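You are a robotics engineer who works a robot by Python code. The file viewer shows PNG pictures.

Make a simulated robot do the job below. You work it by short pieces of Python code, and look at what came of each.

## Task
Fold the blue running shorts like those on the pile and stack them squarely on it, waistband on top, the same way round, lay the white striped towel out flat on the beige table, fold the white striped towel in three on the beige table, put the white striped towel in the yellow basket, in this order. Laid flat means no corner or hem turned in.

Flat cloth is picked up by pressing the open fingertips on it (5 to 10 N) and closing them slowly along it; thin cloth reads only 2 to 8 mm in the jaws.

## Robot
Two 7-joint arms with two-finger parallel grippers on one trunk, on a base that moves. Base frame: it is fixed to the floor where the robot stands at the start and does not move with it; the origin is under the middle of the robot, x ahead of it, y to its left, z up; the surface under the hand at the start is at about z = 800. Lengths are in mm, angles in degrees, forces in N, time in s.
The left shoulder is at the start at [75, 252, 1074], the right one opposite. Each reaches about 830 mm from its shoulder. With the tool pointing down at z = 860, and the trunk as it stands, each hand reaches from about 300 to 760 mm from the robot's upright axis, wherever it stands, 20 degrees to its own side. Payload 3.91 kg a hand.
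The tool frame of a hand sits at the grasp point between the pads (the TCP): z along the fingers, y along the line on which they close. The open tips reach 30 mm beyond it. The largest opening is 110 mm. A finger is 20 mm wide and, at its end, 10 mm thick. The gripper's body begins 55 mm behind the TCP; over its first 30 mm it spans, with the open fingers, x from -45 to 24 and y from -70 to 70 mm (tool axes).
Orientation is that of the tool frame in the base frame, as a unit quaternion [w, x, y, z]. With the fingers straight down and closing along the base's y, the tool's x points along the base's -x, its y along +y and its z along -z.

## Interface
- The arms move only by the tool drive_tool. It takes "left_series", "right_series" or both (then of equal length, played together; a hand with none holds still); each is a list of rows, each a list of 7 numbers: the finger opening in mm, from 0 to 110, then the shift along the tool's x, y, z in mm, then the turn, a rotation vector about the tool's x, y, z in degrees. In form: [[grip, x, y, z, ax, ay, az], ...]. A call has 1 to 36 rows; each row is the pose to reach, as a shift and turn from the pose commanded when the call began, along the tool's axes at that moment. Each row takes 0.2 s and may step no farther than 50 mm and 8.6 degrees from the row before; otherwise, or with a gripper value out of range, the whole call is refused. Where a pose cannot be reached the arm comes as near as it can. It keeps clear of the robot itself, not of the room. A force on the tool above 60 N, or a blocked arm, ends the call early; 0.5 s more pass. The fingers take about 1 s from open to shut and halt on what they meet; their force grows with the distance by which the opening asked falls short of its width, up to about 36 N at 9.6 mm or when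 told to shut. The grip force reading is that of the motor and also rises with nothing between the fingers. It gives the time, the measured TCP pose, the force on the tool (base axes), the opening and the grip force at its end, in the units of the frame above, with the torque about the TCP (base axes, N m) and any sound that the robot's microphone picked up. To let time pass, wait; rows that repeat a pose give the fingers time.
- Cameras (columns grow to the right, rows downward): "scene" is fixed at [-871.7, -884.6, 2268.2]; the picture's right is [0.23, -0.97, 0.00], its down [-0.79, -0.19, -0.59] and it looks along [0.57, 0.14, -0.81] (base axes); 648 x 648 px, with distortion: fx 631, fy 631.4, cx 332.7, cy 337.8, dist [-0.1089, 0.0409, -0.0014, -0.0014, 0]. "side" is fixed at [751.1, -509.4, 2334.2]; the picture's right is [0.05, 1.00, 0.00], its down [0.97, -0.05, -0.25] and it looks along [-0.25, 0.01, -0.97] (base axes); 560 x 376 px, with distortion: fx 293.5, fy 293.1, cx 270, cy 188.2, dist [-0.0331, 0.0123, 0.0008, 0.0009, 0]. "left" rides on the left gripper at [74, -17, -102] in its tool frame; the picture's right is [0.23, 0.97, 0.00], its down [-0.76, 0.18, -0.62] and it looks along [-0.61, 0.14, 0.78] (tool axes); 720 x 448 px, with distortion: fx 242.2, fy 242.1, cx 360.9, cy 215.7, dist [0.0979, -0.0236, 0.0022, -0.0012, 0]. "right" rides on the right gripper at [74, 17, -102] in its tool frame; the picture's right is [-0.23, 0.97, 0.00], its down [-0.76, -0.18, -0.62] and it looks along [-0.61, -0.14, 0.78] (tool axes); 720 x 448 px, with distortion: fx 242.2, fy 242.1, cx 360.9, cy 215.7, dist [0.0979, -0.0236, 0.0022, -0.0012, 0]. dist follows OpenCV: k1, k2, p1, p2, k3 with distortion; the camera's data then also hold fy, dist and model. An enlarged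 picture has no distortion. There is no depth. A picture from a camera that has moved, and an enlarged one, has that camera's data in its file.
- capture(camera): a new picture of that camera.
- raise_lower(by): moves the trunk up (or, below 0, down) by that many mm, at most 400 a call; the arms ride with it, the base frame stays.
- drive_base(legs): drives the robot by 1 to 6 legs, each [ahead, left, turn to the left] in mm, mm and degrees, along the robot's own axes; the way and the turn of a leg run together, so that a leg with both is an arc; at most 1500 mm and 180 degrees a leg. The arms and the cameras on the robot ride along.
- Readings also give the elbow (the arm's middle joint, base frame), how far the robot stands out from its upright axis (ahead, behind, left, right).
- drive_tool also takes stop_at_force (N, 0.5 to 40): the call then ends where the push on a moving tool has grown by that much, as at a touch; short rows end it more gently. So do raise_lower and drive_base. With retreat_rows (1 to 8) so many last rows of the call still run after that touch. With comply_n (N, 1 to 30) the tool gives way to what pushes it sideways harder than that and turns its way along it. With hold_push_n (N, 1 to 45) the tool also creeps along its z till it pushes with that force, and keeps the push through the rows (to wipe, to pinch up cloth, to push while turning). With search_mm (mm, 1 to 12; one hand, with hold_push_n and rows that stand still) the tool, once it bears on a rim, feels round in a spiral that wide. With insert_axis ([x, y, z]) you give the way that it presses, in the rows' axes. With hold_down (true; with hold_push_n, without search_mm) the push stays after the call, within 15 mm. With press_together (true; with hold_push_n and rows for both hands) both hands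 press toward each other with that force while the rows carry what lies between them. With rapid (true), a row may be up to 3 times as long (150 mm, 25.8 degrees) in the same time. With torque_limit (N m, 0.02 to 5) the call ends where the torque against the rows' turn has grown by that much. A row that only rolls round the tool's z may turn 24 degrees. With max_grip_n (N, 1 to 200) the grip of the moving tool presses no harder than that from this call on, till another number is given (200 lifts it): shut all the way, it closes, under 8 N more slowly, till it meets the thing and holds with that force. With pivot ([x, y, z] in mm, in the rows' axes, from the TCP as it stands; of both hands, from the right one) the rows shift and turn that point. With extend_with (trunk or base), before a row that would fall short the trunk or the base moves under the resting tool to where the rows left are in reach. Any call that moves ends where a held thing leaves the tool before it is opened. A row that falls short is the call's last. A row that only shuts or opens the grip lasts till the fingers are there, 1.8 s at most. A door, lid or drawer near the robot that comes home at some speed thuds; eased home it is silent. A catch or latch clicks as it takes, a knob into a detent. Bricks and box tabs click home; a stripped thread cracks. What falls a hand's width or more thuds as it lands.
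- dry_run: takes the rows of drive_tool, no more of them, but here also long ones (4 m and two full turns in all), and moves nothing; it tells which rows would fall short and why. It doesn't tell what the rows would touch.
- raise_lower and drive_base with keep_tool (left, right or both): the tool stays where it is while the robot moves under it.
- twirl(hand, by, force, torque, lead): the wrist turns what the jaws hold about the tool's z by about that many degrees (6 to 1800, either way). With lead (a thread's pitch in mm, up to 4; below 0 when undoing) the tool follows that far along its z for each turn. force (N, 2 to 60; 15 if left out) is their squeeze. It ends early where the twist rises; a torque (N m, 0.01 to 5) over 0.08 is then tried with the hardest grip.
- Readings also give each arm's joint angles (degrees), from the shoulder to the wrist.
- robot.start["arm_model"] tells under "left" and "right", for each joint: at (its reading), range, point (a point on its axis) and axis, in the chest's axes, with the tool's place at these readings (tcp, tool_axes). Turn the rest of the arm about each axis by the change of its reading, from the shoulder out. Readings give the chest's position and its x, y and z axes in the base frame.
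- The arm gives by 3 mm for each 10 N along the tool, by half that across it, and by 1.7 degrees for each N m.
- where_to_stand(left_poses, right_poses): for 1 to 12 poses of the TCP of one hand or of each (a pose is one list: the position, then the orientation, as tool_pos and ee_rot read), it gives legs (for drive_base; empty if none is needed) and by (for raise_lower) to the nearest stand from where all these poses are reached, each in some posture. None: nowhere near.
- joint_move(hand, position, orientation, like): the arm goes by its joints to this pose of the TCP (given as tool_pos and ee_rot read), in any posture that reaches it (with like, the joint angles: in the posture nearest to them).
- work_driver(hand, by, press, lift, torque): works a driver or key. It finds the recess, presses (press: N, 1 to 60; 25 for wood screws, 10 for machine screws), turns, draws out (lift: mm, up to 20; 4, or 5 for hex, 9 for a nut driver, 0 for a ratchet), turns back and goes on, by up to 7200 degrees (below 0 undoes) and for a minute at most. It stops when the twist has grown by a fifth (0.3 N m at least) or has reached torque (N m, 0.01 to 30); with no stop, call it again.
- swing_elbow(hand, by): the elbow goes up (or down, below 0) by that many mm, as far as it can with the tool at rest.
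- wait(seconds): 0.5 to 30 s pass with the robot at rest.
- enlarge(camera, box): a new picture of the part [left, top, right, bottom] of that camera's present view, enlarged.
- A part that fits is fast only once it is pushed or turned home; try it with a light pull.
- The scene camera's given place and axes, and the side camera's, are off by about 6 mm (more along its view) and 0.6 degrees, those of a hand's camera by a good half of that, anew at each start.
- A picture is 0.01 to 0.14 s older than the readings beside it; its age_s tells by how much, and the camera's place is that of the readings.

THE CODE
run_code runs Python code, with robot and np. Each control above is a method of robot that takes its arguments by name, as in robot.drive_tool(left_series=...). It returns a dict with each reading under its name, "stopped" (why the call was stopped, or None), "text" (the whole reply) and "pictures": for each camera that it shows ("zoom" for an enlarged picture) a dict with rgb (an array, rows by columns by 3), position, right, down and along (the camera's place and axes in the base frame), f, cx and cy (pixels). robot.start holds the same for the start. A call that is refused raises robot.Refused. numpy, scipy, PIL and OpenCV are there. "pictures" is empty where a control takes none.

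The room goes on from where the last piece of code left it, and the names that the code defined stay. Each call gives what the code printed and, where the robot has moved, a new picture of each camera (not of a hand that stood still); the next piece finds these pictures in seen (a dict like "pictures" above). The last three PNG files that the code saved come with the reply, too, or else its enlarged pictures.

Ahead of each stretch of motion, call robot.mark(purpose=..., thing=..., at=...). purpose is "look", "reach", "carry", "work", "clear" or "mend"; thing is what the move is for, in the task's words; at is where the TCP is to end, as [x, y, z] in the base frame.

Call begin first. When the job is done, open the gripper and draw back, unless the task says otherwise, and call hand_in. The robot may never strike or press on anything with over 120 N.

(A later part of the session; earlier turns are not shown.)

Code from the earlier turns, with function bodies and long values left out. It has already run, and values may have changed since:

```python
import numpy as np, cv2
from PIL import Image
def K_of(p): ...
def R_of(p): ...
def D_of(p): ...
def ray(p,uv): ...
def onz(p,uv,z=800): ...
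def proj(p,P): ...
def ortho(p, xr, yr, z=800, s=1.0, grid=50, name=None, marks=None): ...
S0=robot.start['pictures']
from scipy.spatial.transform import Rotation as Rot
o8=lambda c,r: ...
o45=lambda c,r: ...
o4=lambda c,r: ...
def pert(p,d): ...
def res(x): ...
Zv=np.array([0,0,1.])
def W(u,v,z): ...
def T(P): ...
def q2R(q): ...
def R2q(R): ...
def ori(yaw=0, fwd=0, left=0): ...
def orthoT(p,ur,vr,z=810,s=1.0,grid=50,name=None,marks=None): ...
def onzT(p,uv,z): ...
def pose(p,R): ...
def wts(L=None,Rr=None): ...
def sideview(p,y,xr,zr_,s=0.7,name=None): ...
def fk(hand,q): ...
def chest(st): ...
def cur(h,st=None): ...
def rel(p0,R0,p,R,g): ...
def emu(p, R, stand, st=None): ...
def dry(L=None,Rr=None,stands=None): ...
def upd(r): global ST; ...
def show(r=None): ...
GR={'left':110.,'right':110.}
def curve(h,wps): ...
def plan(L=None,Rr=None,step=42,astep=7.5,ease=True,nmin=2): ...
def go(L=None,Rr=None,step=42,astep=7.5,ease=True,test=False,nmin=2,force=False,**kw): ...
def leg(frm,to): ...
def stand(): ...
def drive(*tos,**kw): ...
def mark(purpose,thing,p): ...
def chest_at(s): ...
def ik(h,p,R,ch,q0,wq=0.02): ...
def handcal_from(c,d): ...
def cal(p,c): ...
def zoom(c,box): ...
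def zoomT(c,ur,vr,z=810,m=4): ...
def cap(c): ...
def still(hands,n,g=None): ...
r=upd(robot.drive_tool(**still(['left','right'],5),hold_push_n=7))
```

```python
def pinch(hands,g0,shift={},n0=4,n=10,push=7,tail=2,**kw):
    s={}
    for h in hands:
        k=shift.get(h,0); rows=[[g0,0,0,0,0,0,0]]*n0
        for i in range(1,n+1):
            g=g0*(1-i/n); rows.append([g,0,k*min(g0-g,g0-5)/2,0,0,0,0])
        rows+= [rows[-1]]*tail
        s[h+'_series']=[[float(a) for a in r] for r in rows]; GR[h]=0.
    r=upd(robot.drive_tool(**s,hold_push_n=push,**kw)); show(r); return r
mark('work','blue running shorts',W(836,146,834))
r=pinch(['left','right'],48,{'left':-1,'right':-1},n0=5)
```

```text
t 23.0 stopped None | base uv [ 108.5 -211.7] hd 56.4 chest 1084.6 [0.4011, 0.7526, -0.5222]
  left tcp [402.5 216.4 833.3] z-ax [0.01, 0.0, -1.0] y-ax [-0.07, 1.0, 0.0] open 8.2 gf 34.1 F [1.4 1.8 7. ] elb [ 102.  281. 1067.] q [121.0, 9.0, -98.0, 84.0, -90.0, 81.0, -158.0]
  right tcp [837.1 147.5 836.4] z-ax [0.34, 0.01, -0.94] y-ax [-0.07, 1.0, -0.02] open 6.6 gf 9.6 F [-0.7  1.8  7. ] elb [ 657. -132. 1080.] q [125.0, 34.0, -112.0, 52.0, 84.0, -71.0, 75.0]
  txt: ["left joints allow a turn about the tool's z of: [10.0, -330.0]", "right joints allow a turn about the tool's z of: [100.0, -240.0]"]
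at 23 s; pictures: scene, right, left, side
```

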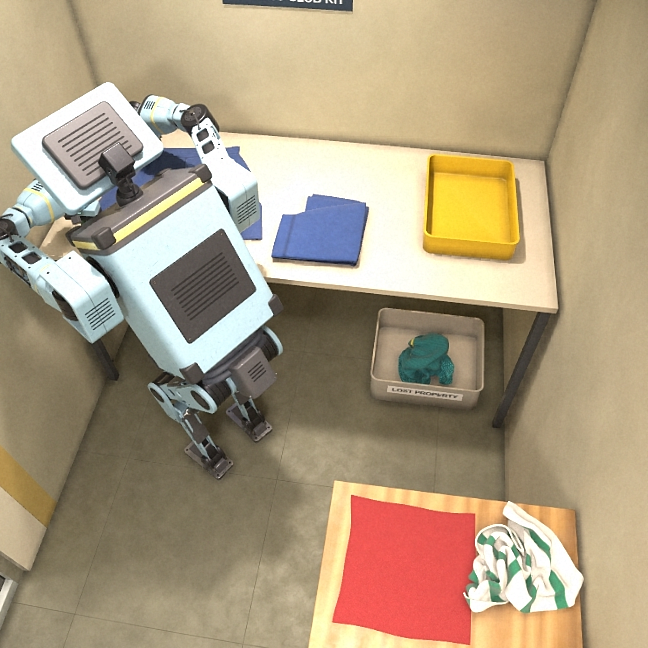

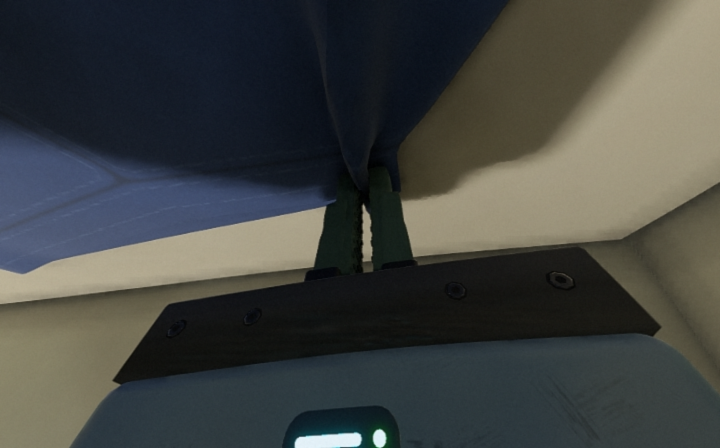

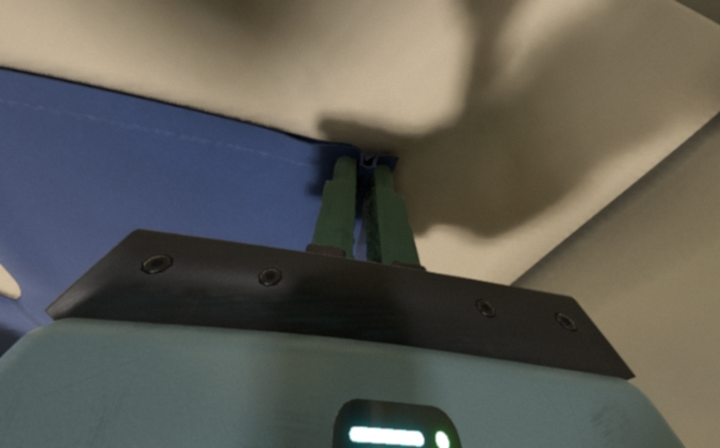

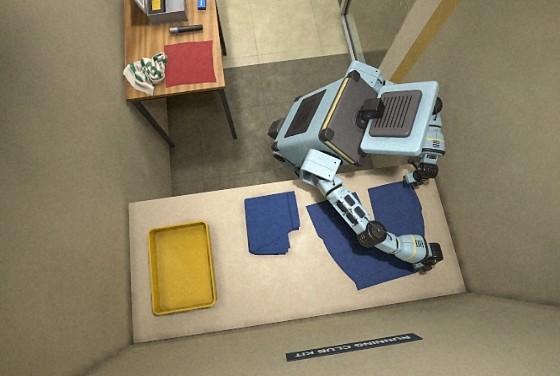

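```python
AL=np.radians(8.2)
def SH(a,b,z): return W(589+a*np.cos(AL)-b*np.sin(AL),-22+a*np.sin(AL)+b*np.cos(AL),z)
def oriS(fwd=0,left=0,yaw=8.2,dy=0):
    return Rot.from_euler('z',yaw,degrees=True)*ori(dy,fwd,left)
def brief(r):
    t=r['text']; import re
    return ' | '.join(re.findall(r'(left|right) hand would fall short: (row [\d, ]+)\((row \d+: [^;]*;[^;]*)',t).__repr__().split('), (')) if 'short' in t else 'OK'
s0=stand()
for s2 in[(110,-430,57),(110,-430,45),(130,-430,35),(150,-430,25),(110,-500,45),(130,-500,35),(110,-560,50),(110,-600,55)]:
  for tl in(20,38):
    Rr=[(SH(270,0,920),oriS(20,10)),(SH(270,-140,880),oriS(20,tl)),(SH(270,-160,845),oriS(20,tl)),(SH(270,-200,890),oriS(20,tl))]
    L=[(SH(-160,0,980),oriS(0,10)),(SH(-166,-230,900),oriS(0,tl)),(SH(-166,-275,845),oriS(0,tl)),(SH(-166,-310,890),oriS(0,tl))]
    sm=tuple((np.array(s0)+np.array(s2))/2)
    print(s2,tl,brief(dry(L,Rr,[sm,s2,s2,s2])))
```

```text
(110, -430, 57) 20 [('left', 'row 2, 3, 4 ', "row 2: the arm would meet the robot's body; short by 123.0 mm and 9.0 degrees")]
(110, -430, 57) 38 [('left', 'row 2, 3, 4 ', "row 2: the arm would meet the robot's body; short by 143.0 mm and 27.0 degrees")]
(110, -430, 45) 20 [('left', 'row 2, 3, 4 ', "row 2: the arm would meet the robot's body; short by 29.0 mm and 3.0 degrees")]
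(110, -430, 45) 38 [('left', 'row 2, 3, 4 ', "row 2: the arm would meet the robot's body; short by 78.0 mm and 19.0 degrees")]
(130, -430, 35) 20 [('left', 'row 4 ', "row 4: the arm would meet the robot's body; short by 37.0 mm and 0.0 degrees")]
(130, -430, 35) 38 [('left', 'row 2, 3, 4 ', "row 2: the arm would meet the robot's body; short by 17.0 mm and 5.0 degrees")]
(150, -430, 25) 20 [('right', 'row 2, 3 ', 'row 2: the arm is stretched; short by 58.0 mm and 6.0 degrees')]
(150, -430, 25) 38 [('left', 'row 4 ', "row 4: the arm would meet the robot's body; short by 52.0 mm and 0.0 degrees")]
(110, -500, 45) 20 [('left', 'row 4 ', "row 4: the arm would meet the robot's body; short by 56.0 mm and 0.0 degrees" | 'right', 'row 2 ', 'row 2: the arm is stretched; short by 8.0 mm and 1.0 degrees')]
(110, -500, 45) 38 [('left', 'row 2, 3, 4 ', "row 2: the arm would meet the robot's body; short by 36.0 mm and 11.0 degrees")]
(130, -500, 35) 20 [('right', 'row 2, 3, 4 ', 'row 2: the arm is stretched; short by 112.0 mm and 11.0 degrees')]
(130, -500, 35) 38 [('left', 'row 4 ', "row 4: the arm would meet the robot's body; short by 47.0 mm and 0.0 degrees" | 'right', 'row 2, 3 ', 'row 2: the arm is stretched; short by 36.0 mm and 7.0 degrees')]
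(110, -560, 50) 20 [('left', 'row 4 ', "row 4: the arm would meet the robot's body; short by 29.0 mm and 0.0 degrees" | 'right', 'row 2, 3 ', 'row 2: the arm is stretched; short by 54.0 mm and 6.0 degrees')]
(110, -560, 50) 38 [('left', 'row 2, 3, 4 ', "row 2: the arm would meet the robot's body; short by 10.0 mm and 3.0 degrees")]
(110, -600, 55) 20 [('left', 'row 4 ', "row 4: the arm would meet the robot's body; short by 46.0 mm and 0.0 degrees" | 'right', 'row 2, 3, 4 ', 'row 2: the arm is stretched; short by 59.0 mm and 8.0 degrees')]
(110, -600, 55) 38 [('left', 'row 2, 3, 4 ', "row 2: the arm would meet the robot's body; short by 11.0 mm and 4.0 degrees" | 'right', 'row 2 ', 'row 2: the arm is stretched; short by 11.0 mm and 4.0 degrees')]
at 23 s; pictures: scene, side
```

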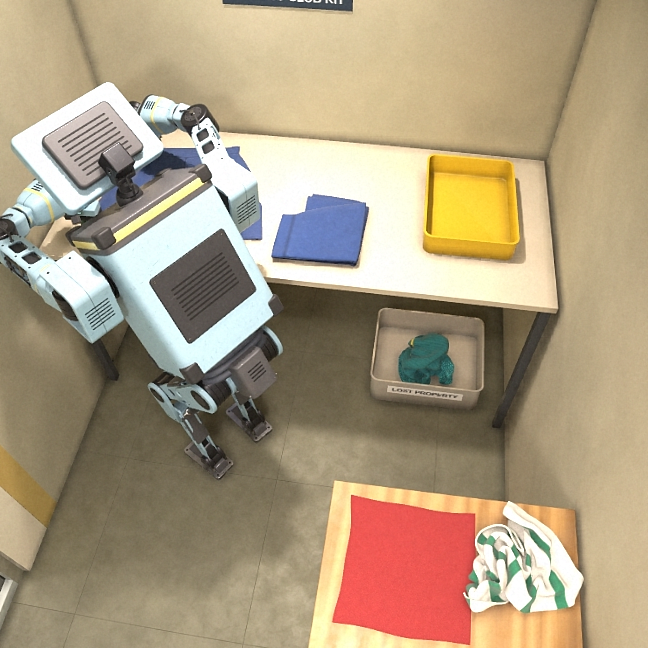

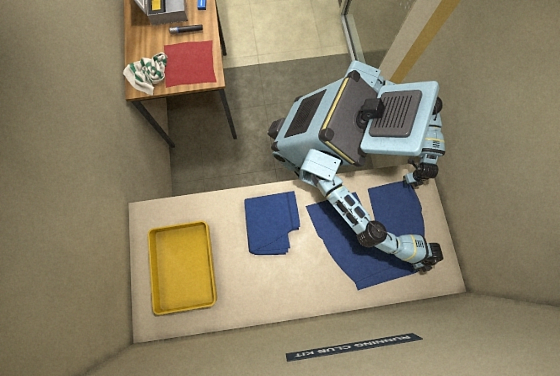

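```python
def tip(p,R): return p-30*R.apply([0,0,1.])
def tp(p,R,g=0): return (tip(p,R),R,g)
ZT=802
RA=oriS(24,25); LA=oriS(-5,12)
R1=[tp(SH(272,128,ZT+35),oriS(21,8,6)),tp(SH(282,103,ZT+75),RA)]
L1=[tp(SH(-150,245,ZT+65),oriS(0,3,6)),tp(SH(-143,170,ZT+150),LA)]
sA=(110,-427,56.4); sB=(150,-430,37); dv=W(0,-215,0)
Rm=(R1[-1][0]+dv,RA); Lm=(L1[-1][0]+dv,LA)
R2=[tp(SH(262,-120,ZT+62),oriS(24,30)),tp(SH(268,-132,ZT+42),oriS(24,35)),tp(SH(270,-138,ZT+24),oriS(24,38))]
L2=[tp(SH(-168,-150,ZT+135),oriS(-12,22)),tp(SH(-166,-230,ZT+70),oriS(-18,30)),tp(SH(-166,-256,ZT+22),oriS(-20,35))]
R3=[(R2[-1][0]+SH(0,-45,50)-SH(0,0,0),R2[-1][1])]; L3=[(L2[-1][0]+SH(0,-45,50)-SH(0,0,0),L2[-1][1])]
f=lambda S:[(a[0],a[1]) for a in S]
print(brief(dry(f(L1)+[Lm,Lm]+f(L2)+L3,f(R1)+[Rm,Rm]+f(R2)+R3,[s0,s0,sA,sB,sB,sB,sB,sB])))
```

```text
[('left', 'row 6, 7, 8 ', "row 6: the arm would meet the robot's body; short by 48.0 mm and 4.0 degrees")]
at 23 s; pictures: scene, side
```

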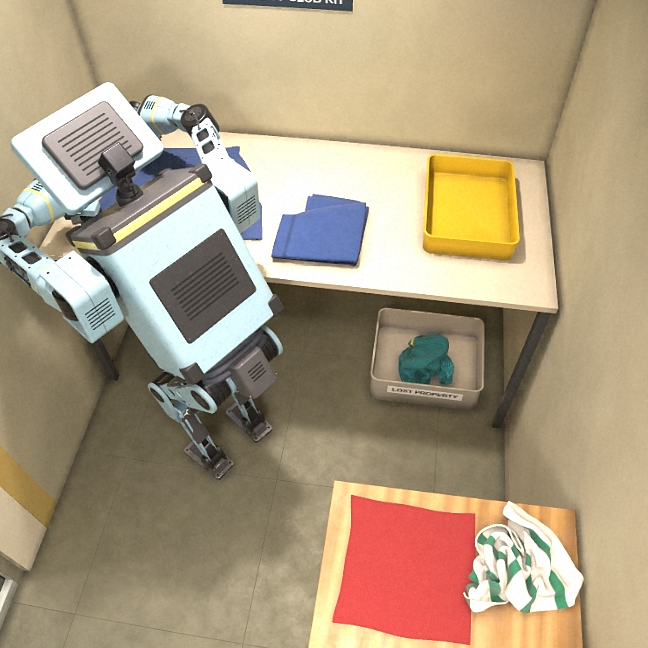

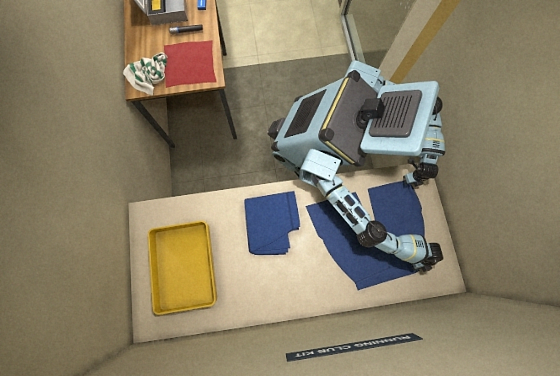

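```python
for sB in[(150,-430,30),(150,-470,33),(150,-500,37),(160,-450,27)]:
  for lf,ll in((0,30),(15,30),(-15,25)):
    Rm=tp(SH(252,-108,ZT+75),oriS(30,30))
    R2=[tp(SH(262,-120,ZT+62),oriS(30,32)),tp(SH(268,-132,ZT+42),oriS(30,35)),tp(SH(270,-138,ZT+24),oriS(30,38))]
    L2=[tp(SH(-168,-150,ZT+135),oriS(lf*.6,20)),tp(SH(-166,-230,ZT+70),oriS(lf,ll-4)),tp(SH(-166,-256,ZT+22),oriS(lf,ll))]
    R3=[(R2[-1][0]+SH(0,-35,50)-SH(0,0,0),R2[-1][1])]; L3=[(L2[-1][0]+SH(0,-35,50)-SH(0,0,0),L2[-1][1])]
    print(sB,lf,ll,brief(dry(f(L1)+[Lm,Lm]+f(L2)+L3,f(R1)+f([Rm,Rm])+f(R2)+R3,[s0,s0,sA,sB,sB,sB,sB,sB])))
```

```text
(150, -430, 30) 0 30 [('left', 'row 8 ', "row 8: the arm would meet the robot's body; short by 39.0 mm and 0.0 degrees")]
(150, -430, 30) 15 30 [('left', 'row 8 ', "row 8: the arm would meet the robot's body; short by 46.0 mm and 0.0 degrees")]
(150, -430, 30) -15 25 [('left', 'row 8 ', "row 8: the arm would meet the robot's body; short by 20.0 mm and 0.0 degrees")]
(150, -470, 33) 0 30 [('left', 'row 8 ', "row 8: the arm would meet the robot's body; short by 10.0 mm and 0.0 degrees")]
(150, -470, 33) 15 30 [('left', 'row 8 ', "row 8: the arm would meet the robot's body; short by 10.0 mm and 0.0 degrees")]
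(150, -470, 33) -15 25 OK
(150, -500, 37) 0 30 [('left', 'row 8 ', "row 8: the arm would meet the robot's body; short by 9.0 mm and 0.0 degrees")]
(150, -500, 37) 15 30 OK
(150, -500, 37) -15 25 OK
(160, -450, 27) 0 30 OK
(160, -450, 27) 15 30 OK
(160, -450, 27) -15 25 OK
at 23 s; pictures: scene, side
```

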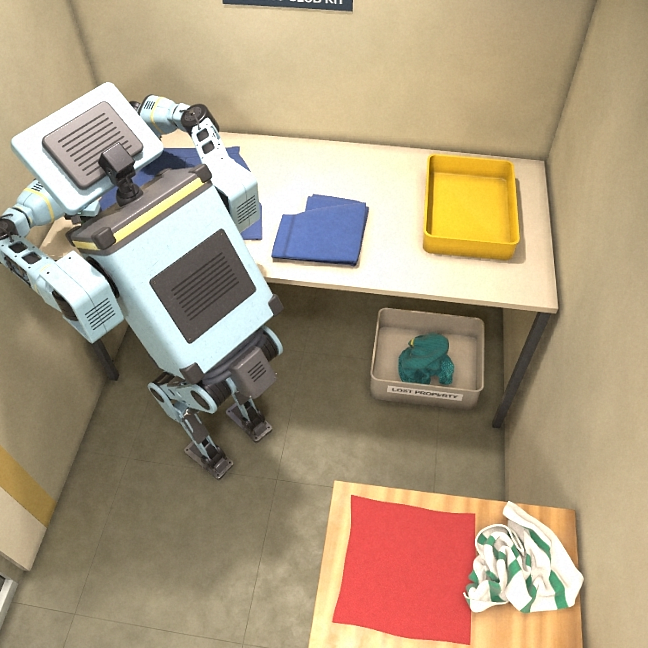

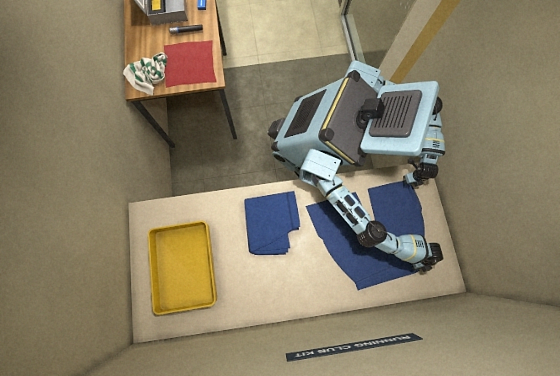

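```python
R1=[tp(SH(272,128,ZT+35),oriS(23,10,6)),tp(SH(282,103,ZT+75),oriS(30,30))]
L1=[tp(SH(-150,245,ZT+65),oriS(0,3,6)),tp(SH(-143,170,ZT+150),oriS(-3,12))]
mark('work','blue running shorts',L1[-1][0])
r=go(L=L1,Rr=R1,step=28,astep=5)
```

```text
t 25.1 stopped None | base uv [ 108.5 -211.7] hd 56.4 chest 1084.8 [0.4008, 0.7525, -0.5226]
  left tcp [426.4 119.2 978.1] z-ax [-0.09, 0.2, -0.98] y-ax [-0.13, 0.97, 0.21] open 4.0 gf 36.2 F [ 0.5 -0.1 -0.8] elb [ 167.  219. 1161.] q [137.0, -6.0, -91.0, 83.0, -82.0, 99.0, -141.0]
  right tcp [841.9 102.3 895.4] z-ax [0.4, 0.54, -0.74] y-ax [-0.25, 0.84, 0.48] open 6.3 gf 8.0 F [-0.4 -0.1 -0.9] elb [ 695. -295. 1092.] q [130.0, 63.0, -109.0, 89.0, 67.0, -44.0, 88.0]
  txt: ["left joints allow a turn about the tool's z of: [30.0, -310.0]", "right joints allow a turn about the tool's z of: [90.0, -270.0]"]
at 25 s; pictures: scene, right, left, side
```

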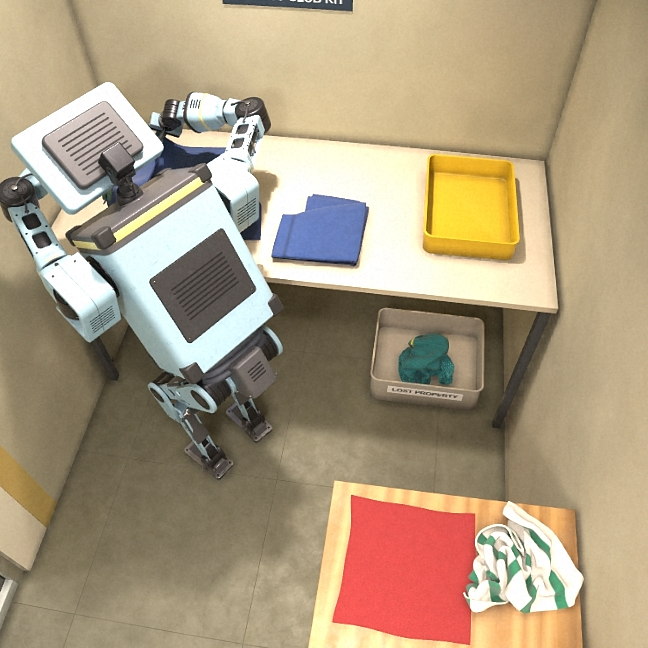

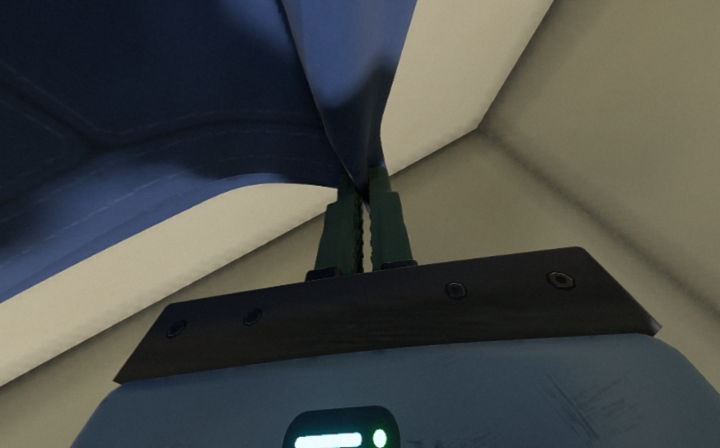

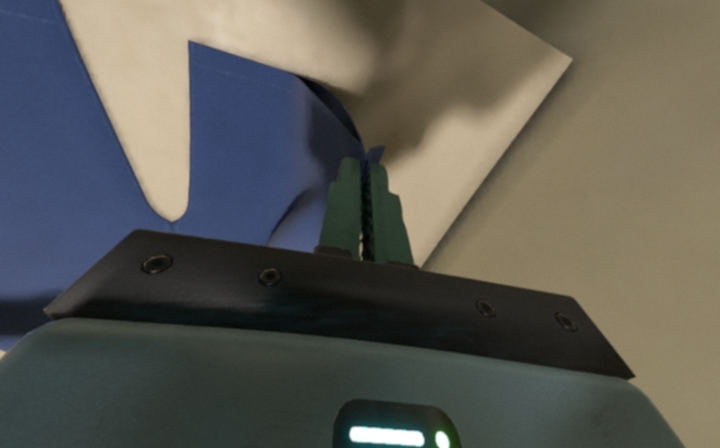

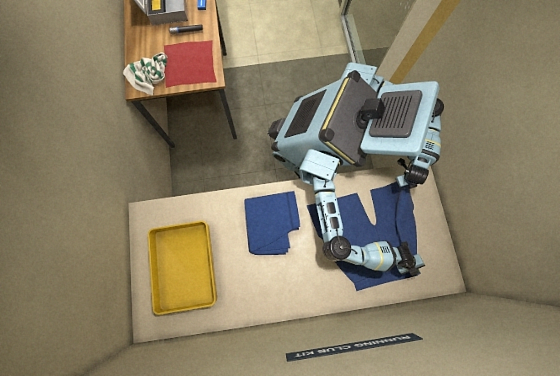

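```python
mark('work','blue running shorts',cur('left')[0]+W(0,-212,0))
r=drive((110,-424,56.4))
orthoT(zoomT('side',(300,950),(-450,350)),(280,980),(-500,400),z=806,name='a.png')
```

```text
legs [[-176.0, -119.0, -0.0]]
t 27.4 stopped None | base uv [ 113.2 -429.7] hd 56.6 chest 1084.8 [0.3994, 0.7544, -0.521]
  left tcp [428.7 -98.8 978.3] z-ax [-0.09, 0.2, -0.98] y-ax [-0.13, 0.97, 0.21] open 4.0 gf 35.8 F [ 0.5 -0.4 -0.6] elb [ 168.    3. 1161.] q [137.0, -6.0, -92.0, 83.0, -82.0, 99.0, -141.0]
  right tcp [ 844.3 -115.5  895.4] z-ax [0.4, 0.54, -0.74] y-ax [-0.25, 0.84, 0.48] open 6.3 gf 8.7 F [-0.4 -0.8 -0.8] elb [ 697. -511. 1092.] q [130.0, 63.0, -109.0, 89.0, 67.0, -44.0, 88.0]
at 28 s; pictures: scene, right, left, side, a.png
```

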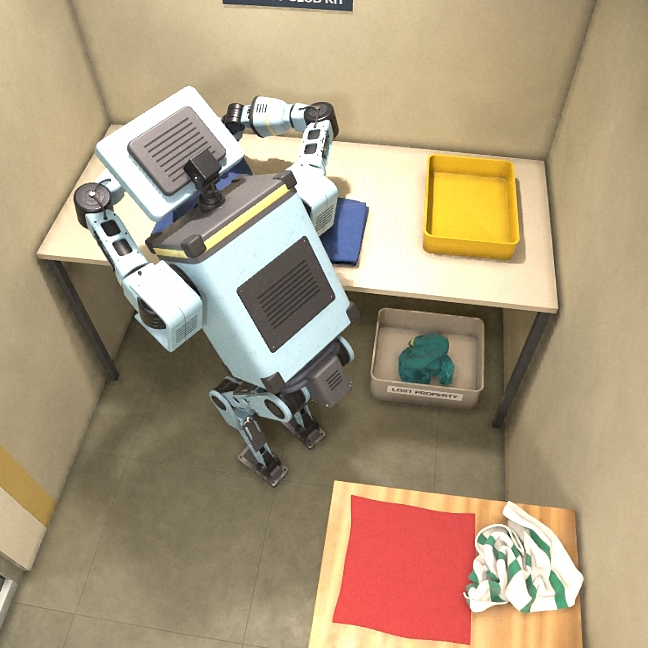

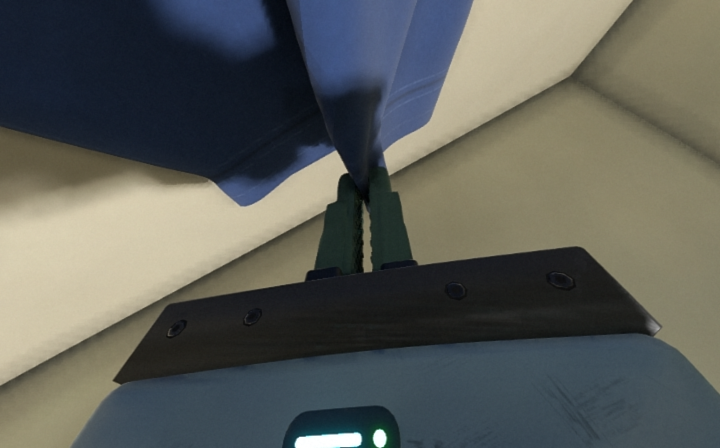

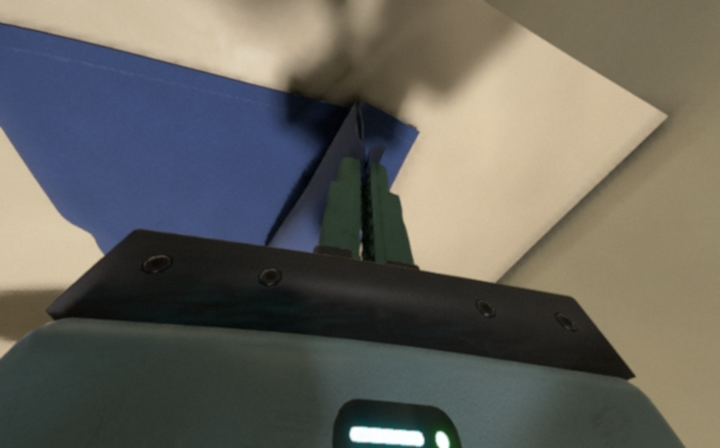

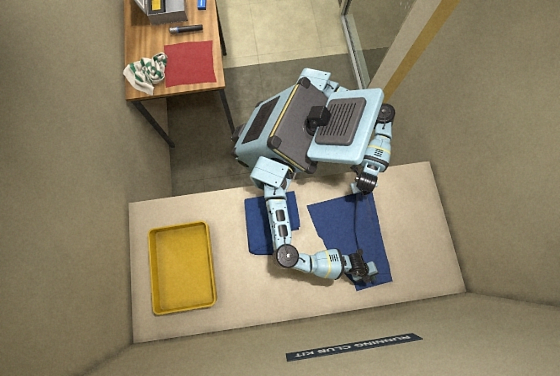

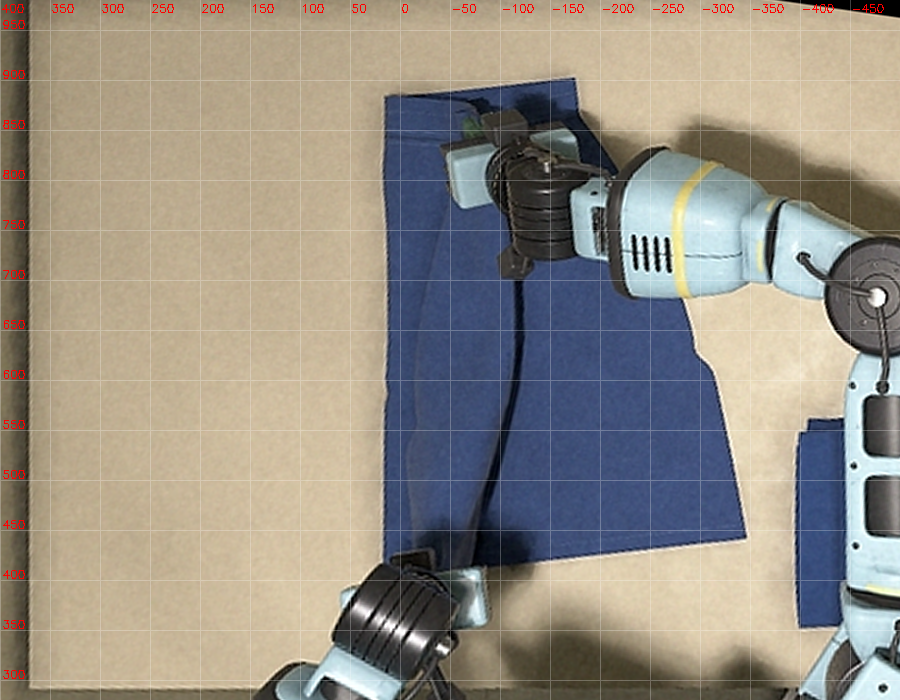

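```python
a=zoom('side',[315,180,410,295]); b=zoom('left',[200,60,480,260]); c=zoom('right',[200,0,520,220])
```

```text
at 28 s; pictures: 099_zoom.png, 100_zoom.png, 101_zoom.png
```

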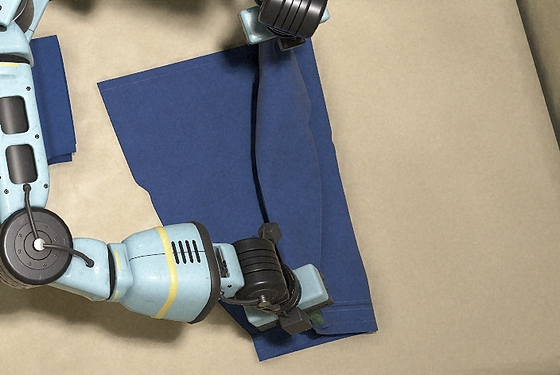

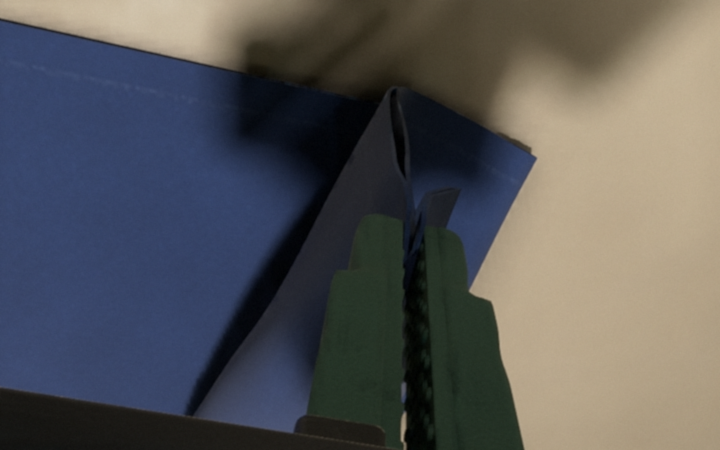

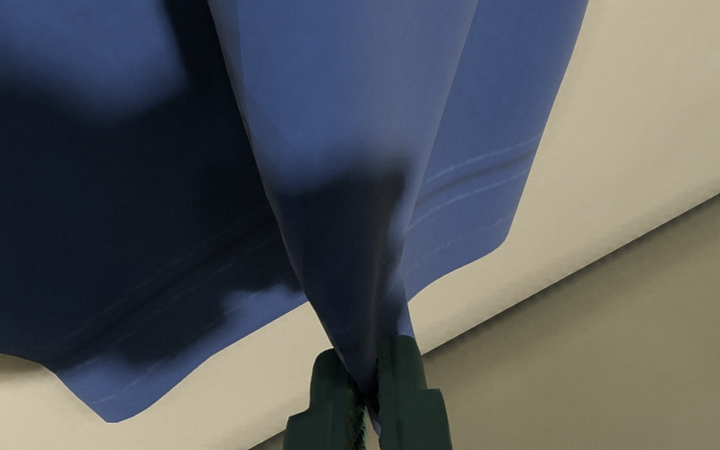

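```python
AL=np.radians(6.4)
def SH(a,b,z): return W(594+a*np.cos(AL)-b*np.sin(AL),-12+a*np.sin(AL)+b*np.cos(AL),z)
R2=[tp(SH(262,-122,ZT+62),oriS(30,32,7.5)),tp(SH(267,-134,ZT+42),oriS(30,34,7)),tp(SH(269,-140,ZT+24),oriS(30,35,6.4))]
L2=[tp(SH(-168,-160,ZT+130),oriS(-3,18,7.5)),tp(SH(-165,-232,ZT+70),oriS(-3,23,7)),tp(SH(-164,-258,ZT+20),oriS(-3,25,6.4))]
sB=(160,-450,28)
R3=[(R2[-1][0]+SH(0,-50,15)-SH(0,0,0),R2[-1][1])]; L3=[(L2[-1][0]+SH(0,-50,15)-SH(0,0,0),L2[-1][1])]
res_=brief(dry([cur('left')]+f(L2)+L3,[cur('right')]+f(R2)+R3,[sB]*5)); print(res_)
if res_=='OK':
    mark('work','blue running shorts',L2[-1][0])
    r=drive(sB,keep_tool='both')
    r=go(L=L2,Rr=R2,step=28,astep=5)
    orthoT(zoomT('side',(300,950),(-450,150)),(280,980),(-500,200),z=806,name='a.png')
```

```text
OK
legs [[21.0, -47.0, -29.0]]
t 33.0 stopped None | base uv [ 156.8 -448.1] hd 28.2 chest 1085.7 [0.7119, 0.47, -0.5218]
  left tcp [428.9 -96.6 977.4] z-ax [-0.08, 0.2, -0.98] y-ax [-0.12, 0.97, 0.21] open 4.0 gf 35.8 F [ 0.1  0.1 -0.7] elb [ 245.  101. 1156.] q [139.0, 40.0, -93.0, 124.0, -77.0, 102.0, -118.0]
  right tcp [ 844.1 -114.   894.9] z-ax [0.4, 0.54, -0.74] y-ax [-0.25, 0.84, 0.48] open 6.3 gf 8.1 F [-0.  -0.3 -1.1] elb [ 648. -498. 1076.] q [122.0, 9.0, -101.0, 54.0, 78.0, -43.0, 74.0]
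t 36.0 stopped None | base uv [ 156.8 -448.1] hd 28.2 chest 1085.2 [0.7117, 0.4699, -0.5222]
  left tcp [ 462.8 -299.1  848.9] z-ax [-0.1, 0.41, -0.91] y-ax [-0.09, 0.9, 0.42] open 3.6 gf 36.1 F [ 0.3  0.6 -0.2] elb [ 421.  -94. 1128.] q [132.0, -6.0, -107.0, 109.0, -82.0, 94.0, -90.0]
  right tcp [ 864.4 -139.8  847.2] z-ax [0.41, 0.6, -0.69] y-ax [-0.24, 0.8, 0.55] open 6.3 gf 8.3 F [-0.3  0.  -1. ] elb [ 658. -525. 1042.] q [117.0, 14.0, -101.0, 56.0, 74.0, -34.0, 75.0]
  txt: ["left joints allow a turn about the tool's z of: [80.0, -160.0]", "right joints allow a turn about the tool's z of: [100.0, -250.0]"]
at 36 s; pictures: scene, right, left, side, a.png
```

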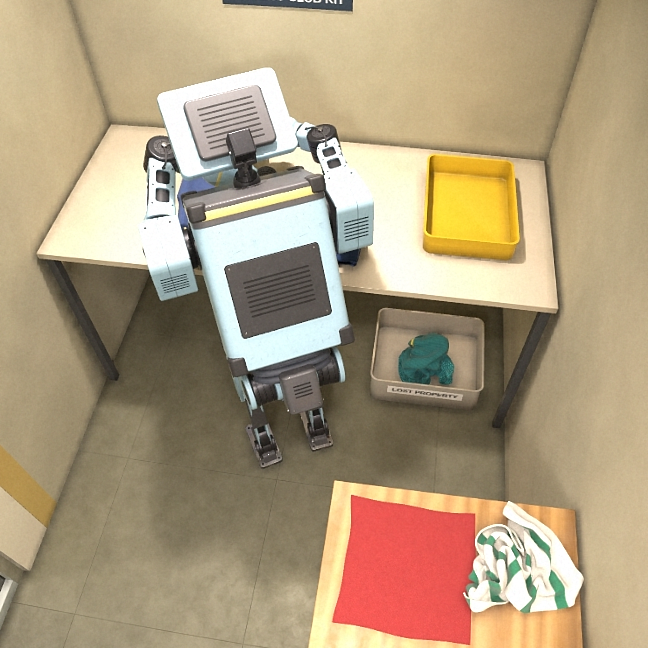

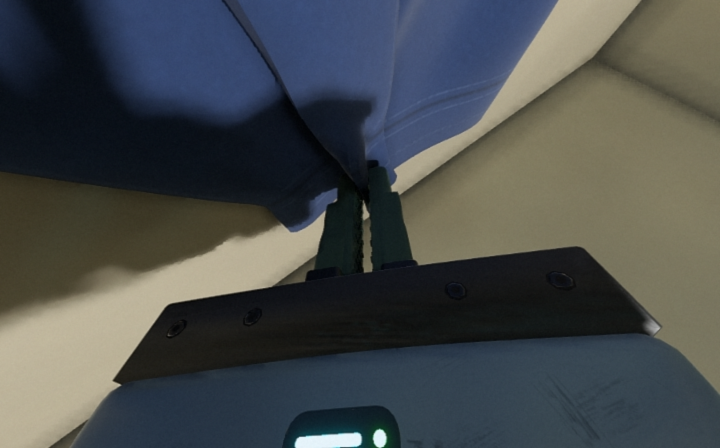

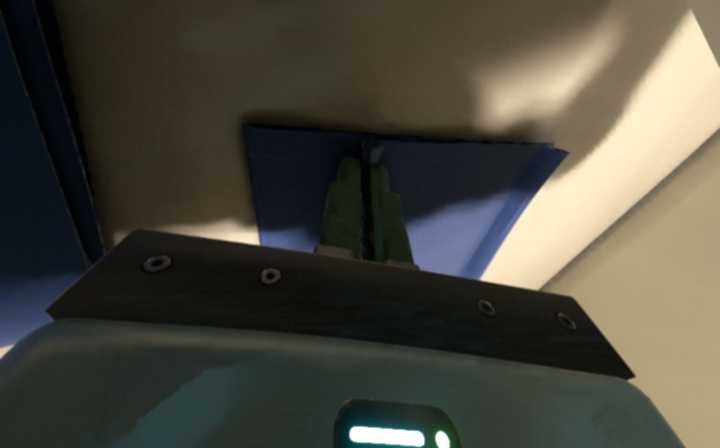

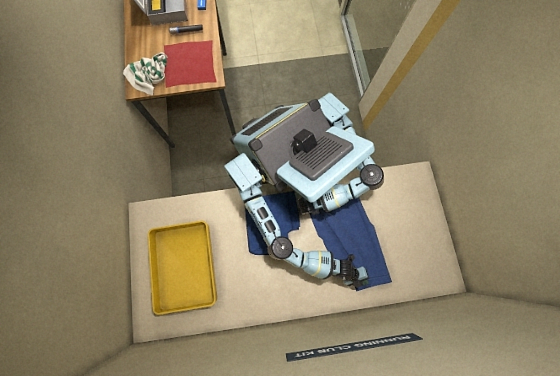

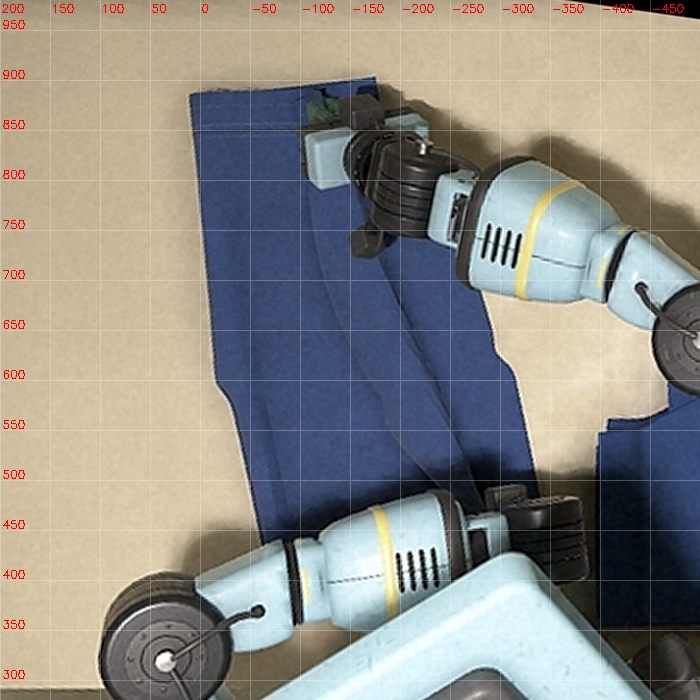

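```python
pl,Rl=cur('left'); pr,Rr_=cur('right'); B=SH(0,1,0)-SH(0,0,0); A=SH(1,0,0)-SH(0,0,0)
mark('clear','blue running shorts',pl-45*B+60*Zv)
r=go(L=[(pl+4*B+1*Zv,Rl,16),(pl+3*Zv,Rl,36),(pl-40*B+8*Zv,Rl,40),(pl-50*B+60*Zv,oriS(-3,10,6.4),50)],
     Rr=[(pr+2*Zv,Rr_,16),(pr+6*Zv,Rr_,36),(pr-42*B+12*Zv,Rr_,40),(pr-75*B+65*Zv-15*A,oriS(25,25,6.4),50)],step=14,astep=5)
orthoT(zoomT('side',(300,950),(-450,150)),(280,980),(-500,200),z=806,name='a.png')
```

```text
t 38.5 stopped None | base uv [ 156.8 -448.1] hd 28.2 chest 1086.2 [0.7122, 0.4702, -0.5213]
  left tcp [ 468.5 -349.1  909.7] z-ax [-0.07, 0.17, -0.98] y-ax [-0.11, 0.98, 0.18] open 48.8 gf 0.1 F [-0.2  0.2  0.2] elb [ 415.  -83. 1140.] q [133.0, -4.0, -95.0, 109.0, -78.0, 91.0, -91.0]
  right tcp [ 858.2 -215.5  912. ] z-ax [0.36, 0.45, -0.82] y-ax [-0.19, 0.89, 0.41] open 48.8 gf 0.0 F [ 0.7 -0.2 -0.2] elb [ 673. -585. 1101.] q [127.0, 24.0, -102.0, 70.0, 82.0, -51.0, 73.0]
  txt: ["left joints allow a turn about the tool's z of: [80.0, -230.0]", "right joints allow a turn about the tool's z of: [100.0, -240.0]"]
at 39 s; pictures: scene, right, left, side, a.png
```

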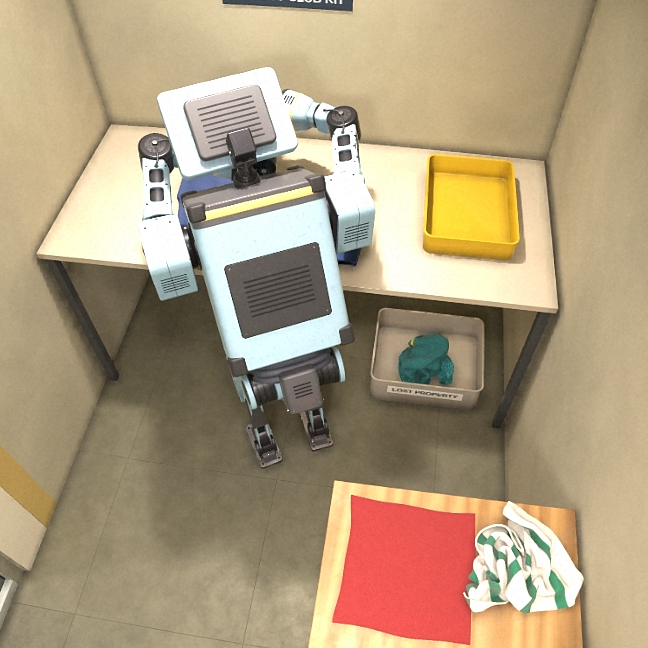

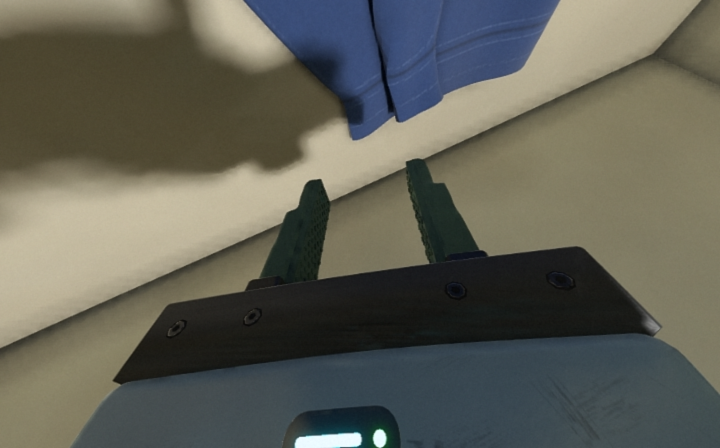

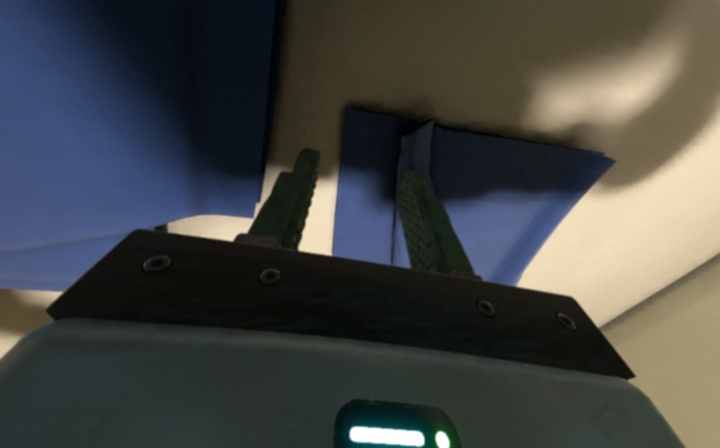

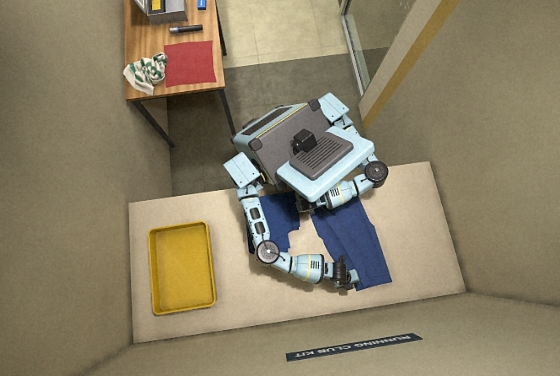

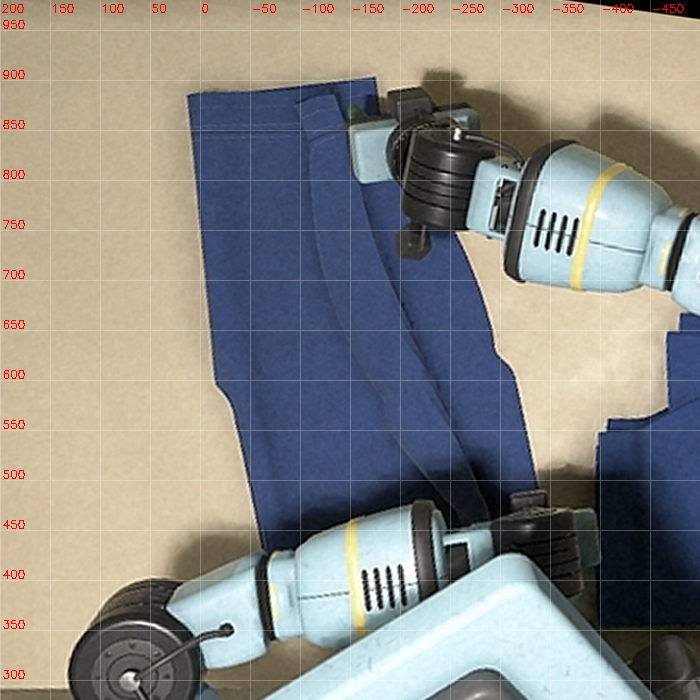

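```python
b=zoom('left',[320,80,520,270]); c=zoom('right',[260,0,560,170])
orthoT(zoomT('side',(450,920),(-350,20)),(420,920),(-380,40),z=810,s=2,name='a.png')
Image.fromarray(b['rgb']).save('b.png'); Image.fromarray(c['rgb']).save('c.png')
```

```text
at 39 s; pictures: a.png, b.png, c.png
```

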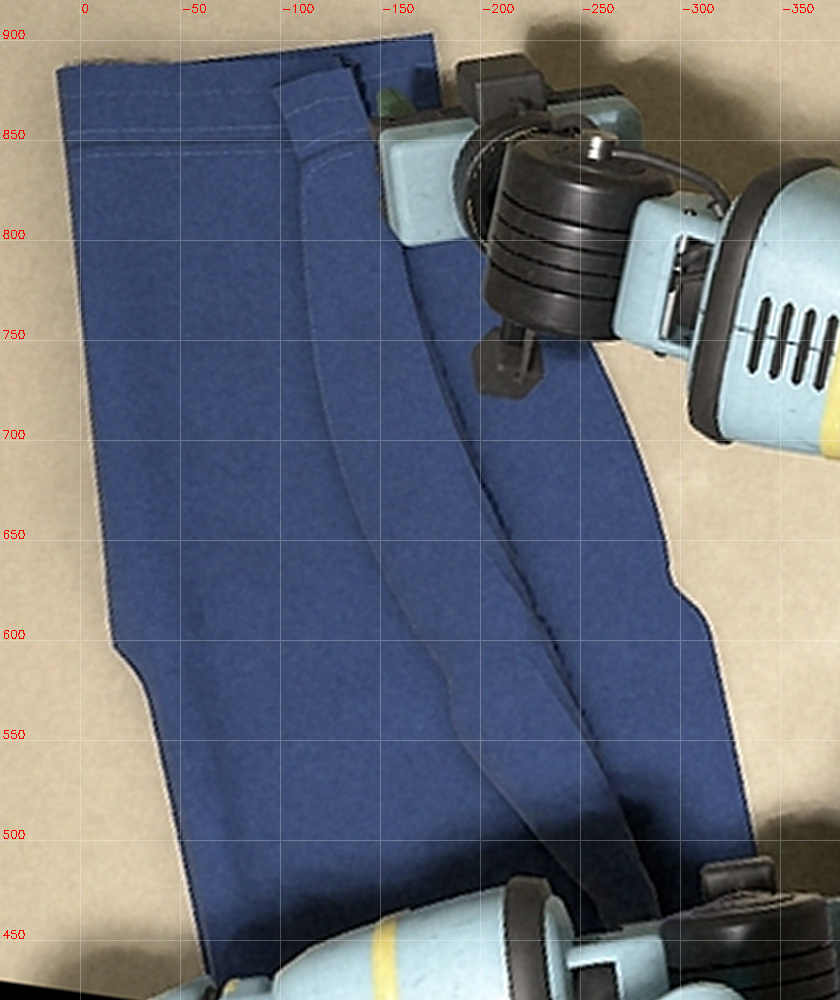

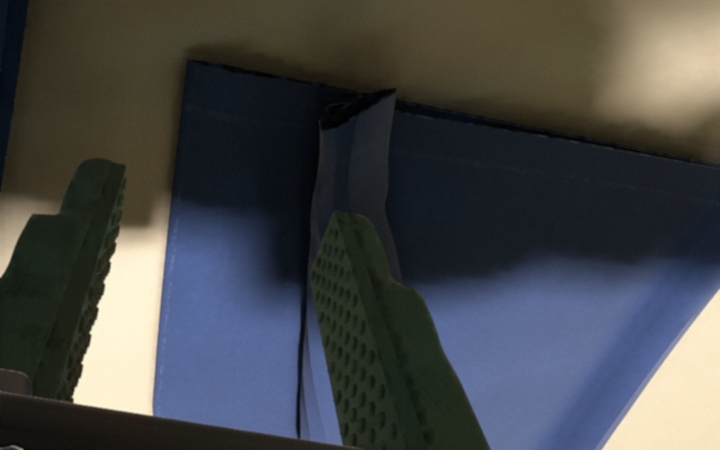

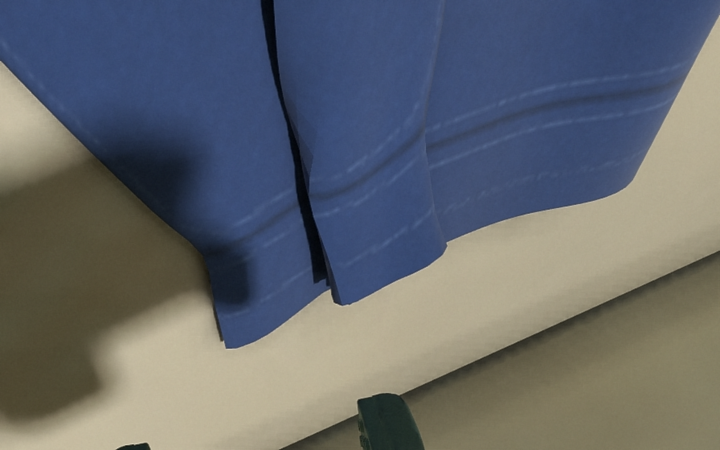

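```python
sC=(140,-350,35)
Ls=(W(517,-190,850),ori(116),110); Rs=(W(772,-86,852),ori(102),110)
Le=(W(556,-311,840),ori(108),110); Re=(W(805,-205,842),ori(110),110)
res_=brief(dry([(W(480,-200,900),ori(60))]+f([Ls,Le]),[(W(790,-70,900),ori(55,10,10))]+f([Rs,Re]),[sC]*3)); print(res_)
if res_=='OK':
    mark('mend','blue running shorts',Ls[0])
    r=drive(sC)
    r=go(L=[(W(505,-190,885),ori(100),110),Ls],Rr=[(W(775,-80,887),ori(88),110),Rs],step=30)
    orthoT(cap('left'),(400,700),(-350,0),z=812,s=2,grid=20,name='a.png')
    orthoT(cap('right'),(620,920),(-300,50),z=812,s=2,grid=20,name='b.png')
```

```text
[('left', 'row 3 ', "row 3: the arm would meet the robot's body; short by 31.0 mm and 2.0 degrees")]
at 39 s; pictures: scene, side
```

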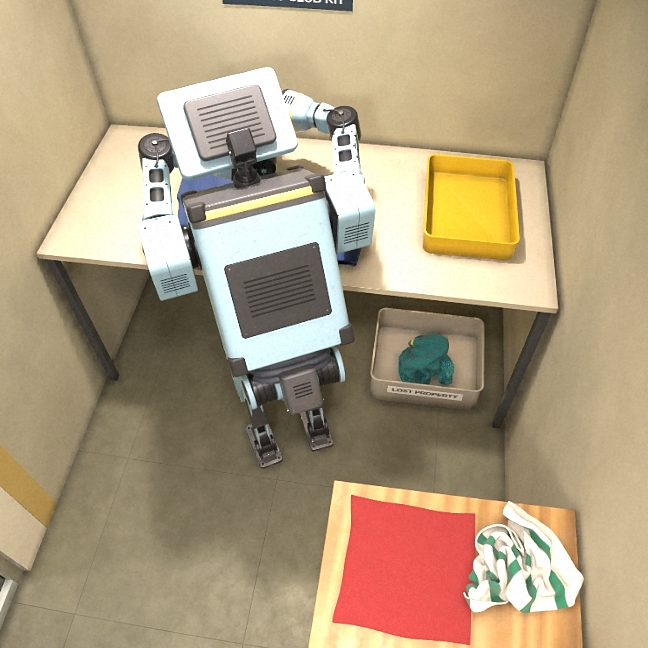

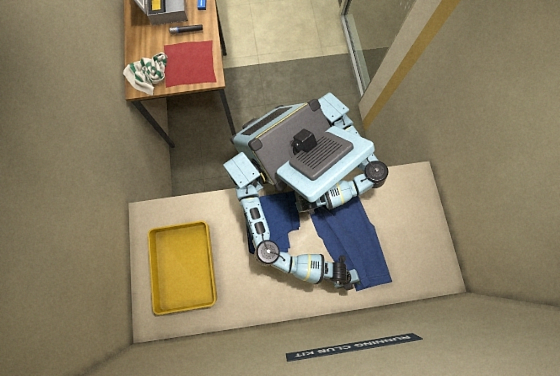

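```python
for sC in[(160,-340,27),(165,-330,22),(170,-300,20),(160,-370,28)]:
    print(sC,brief(dry([(W(480,-200,900),ori(60))]+f([Ls,Le]),[(W(790,-70,900),ori(55,10,10))]+f([Rs,Re]),[sC]*3)))
```

```text
(160, -340, 27) OK
(165, -330, 22) OK
(170, -300, 20) OK
(160, -370, 28) OK
at 39 s; pictures: scene, side
```

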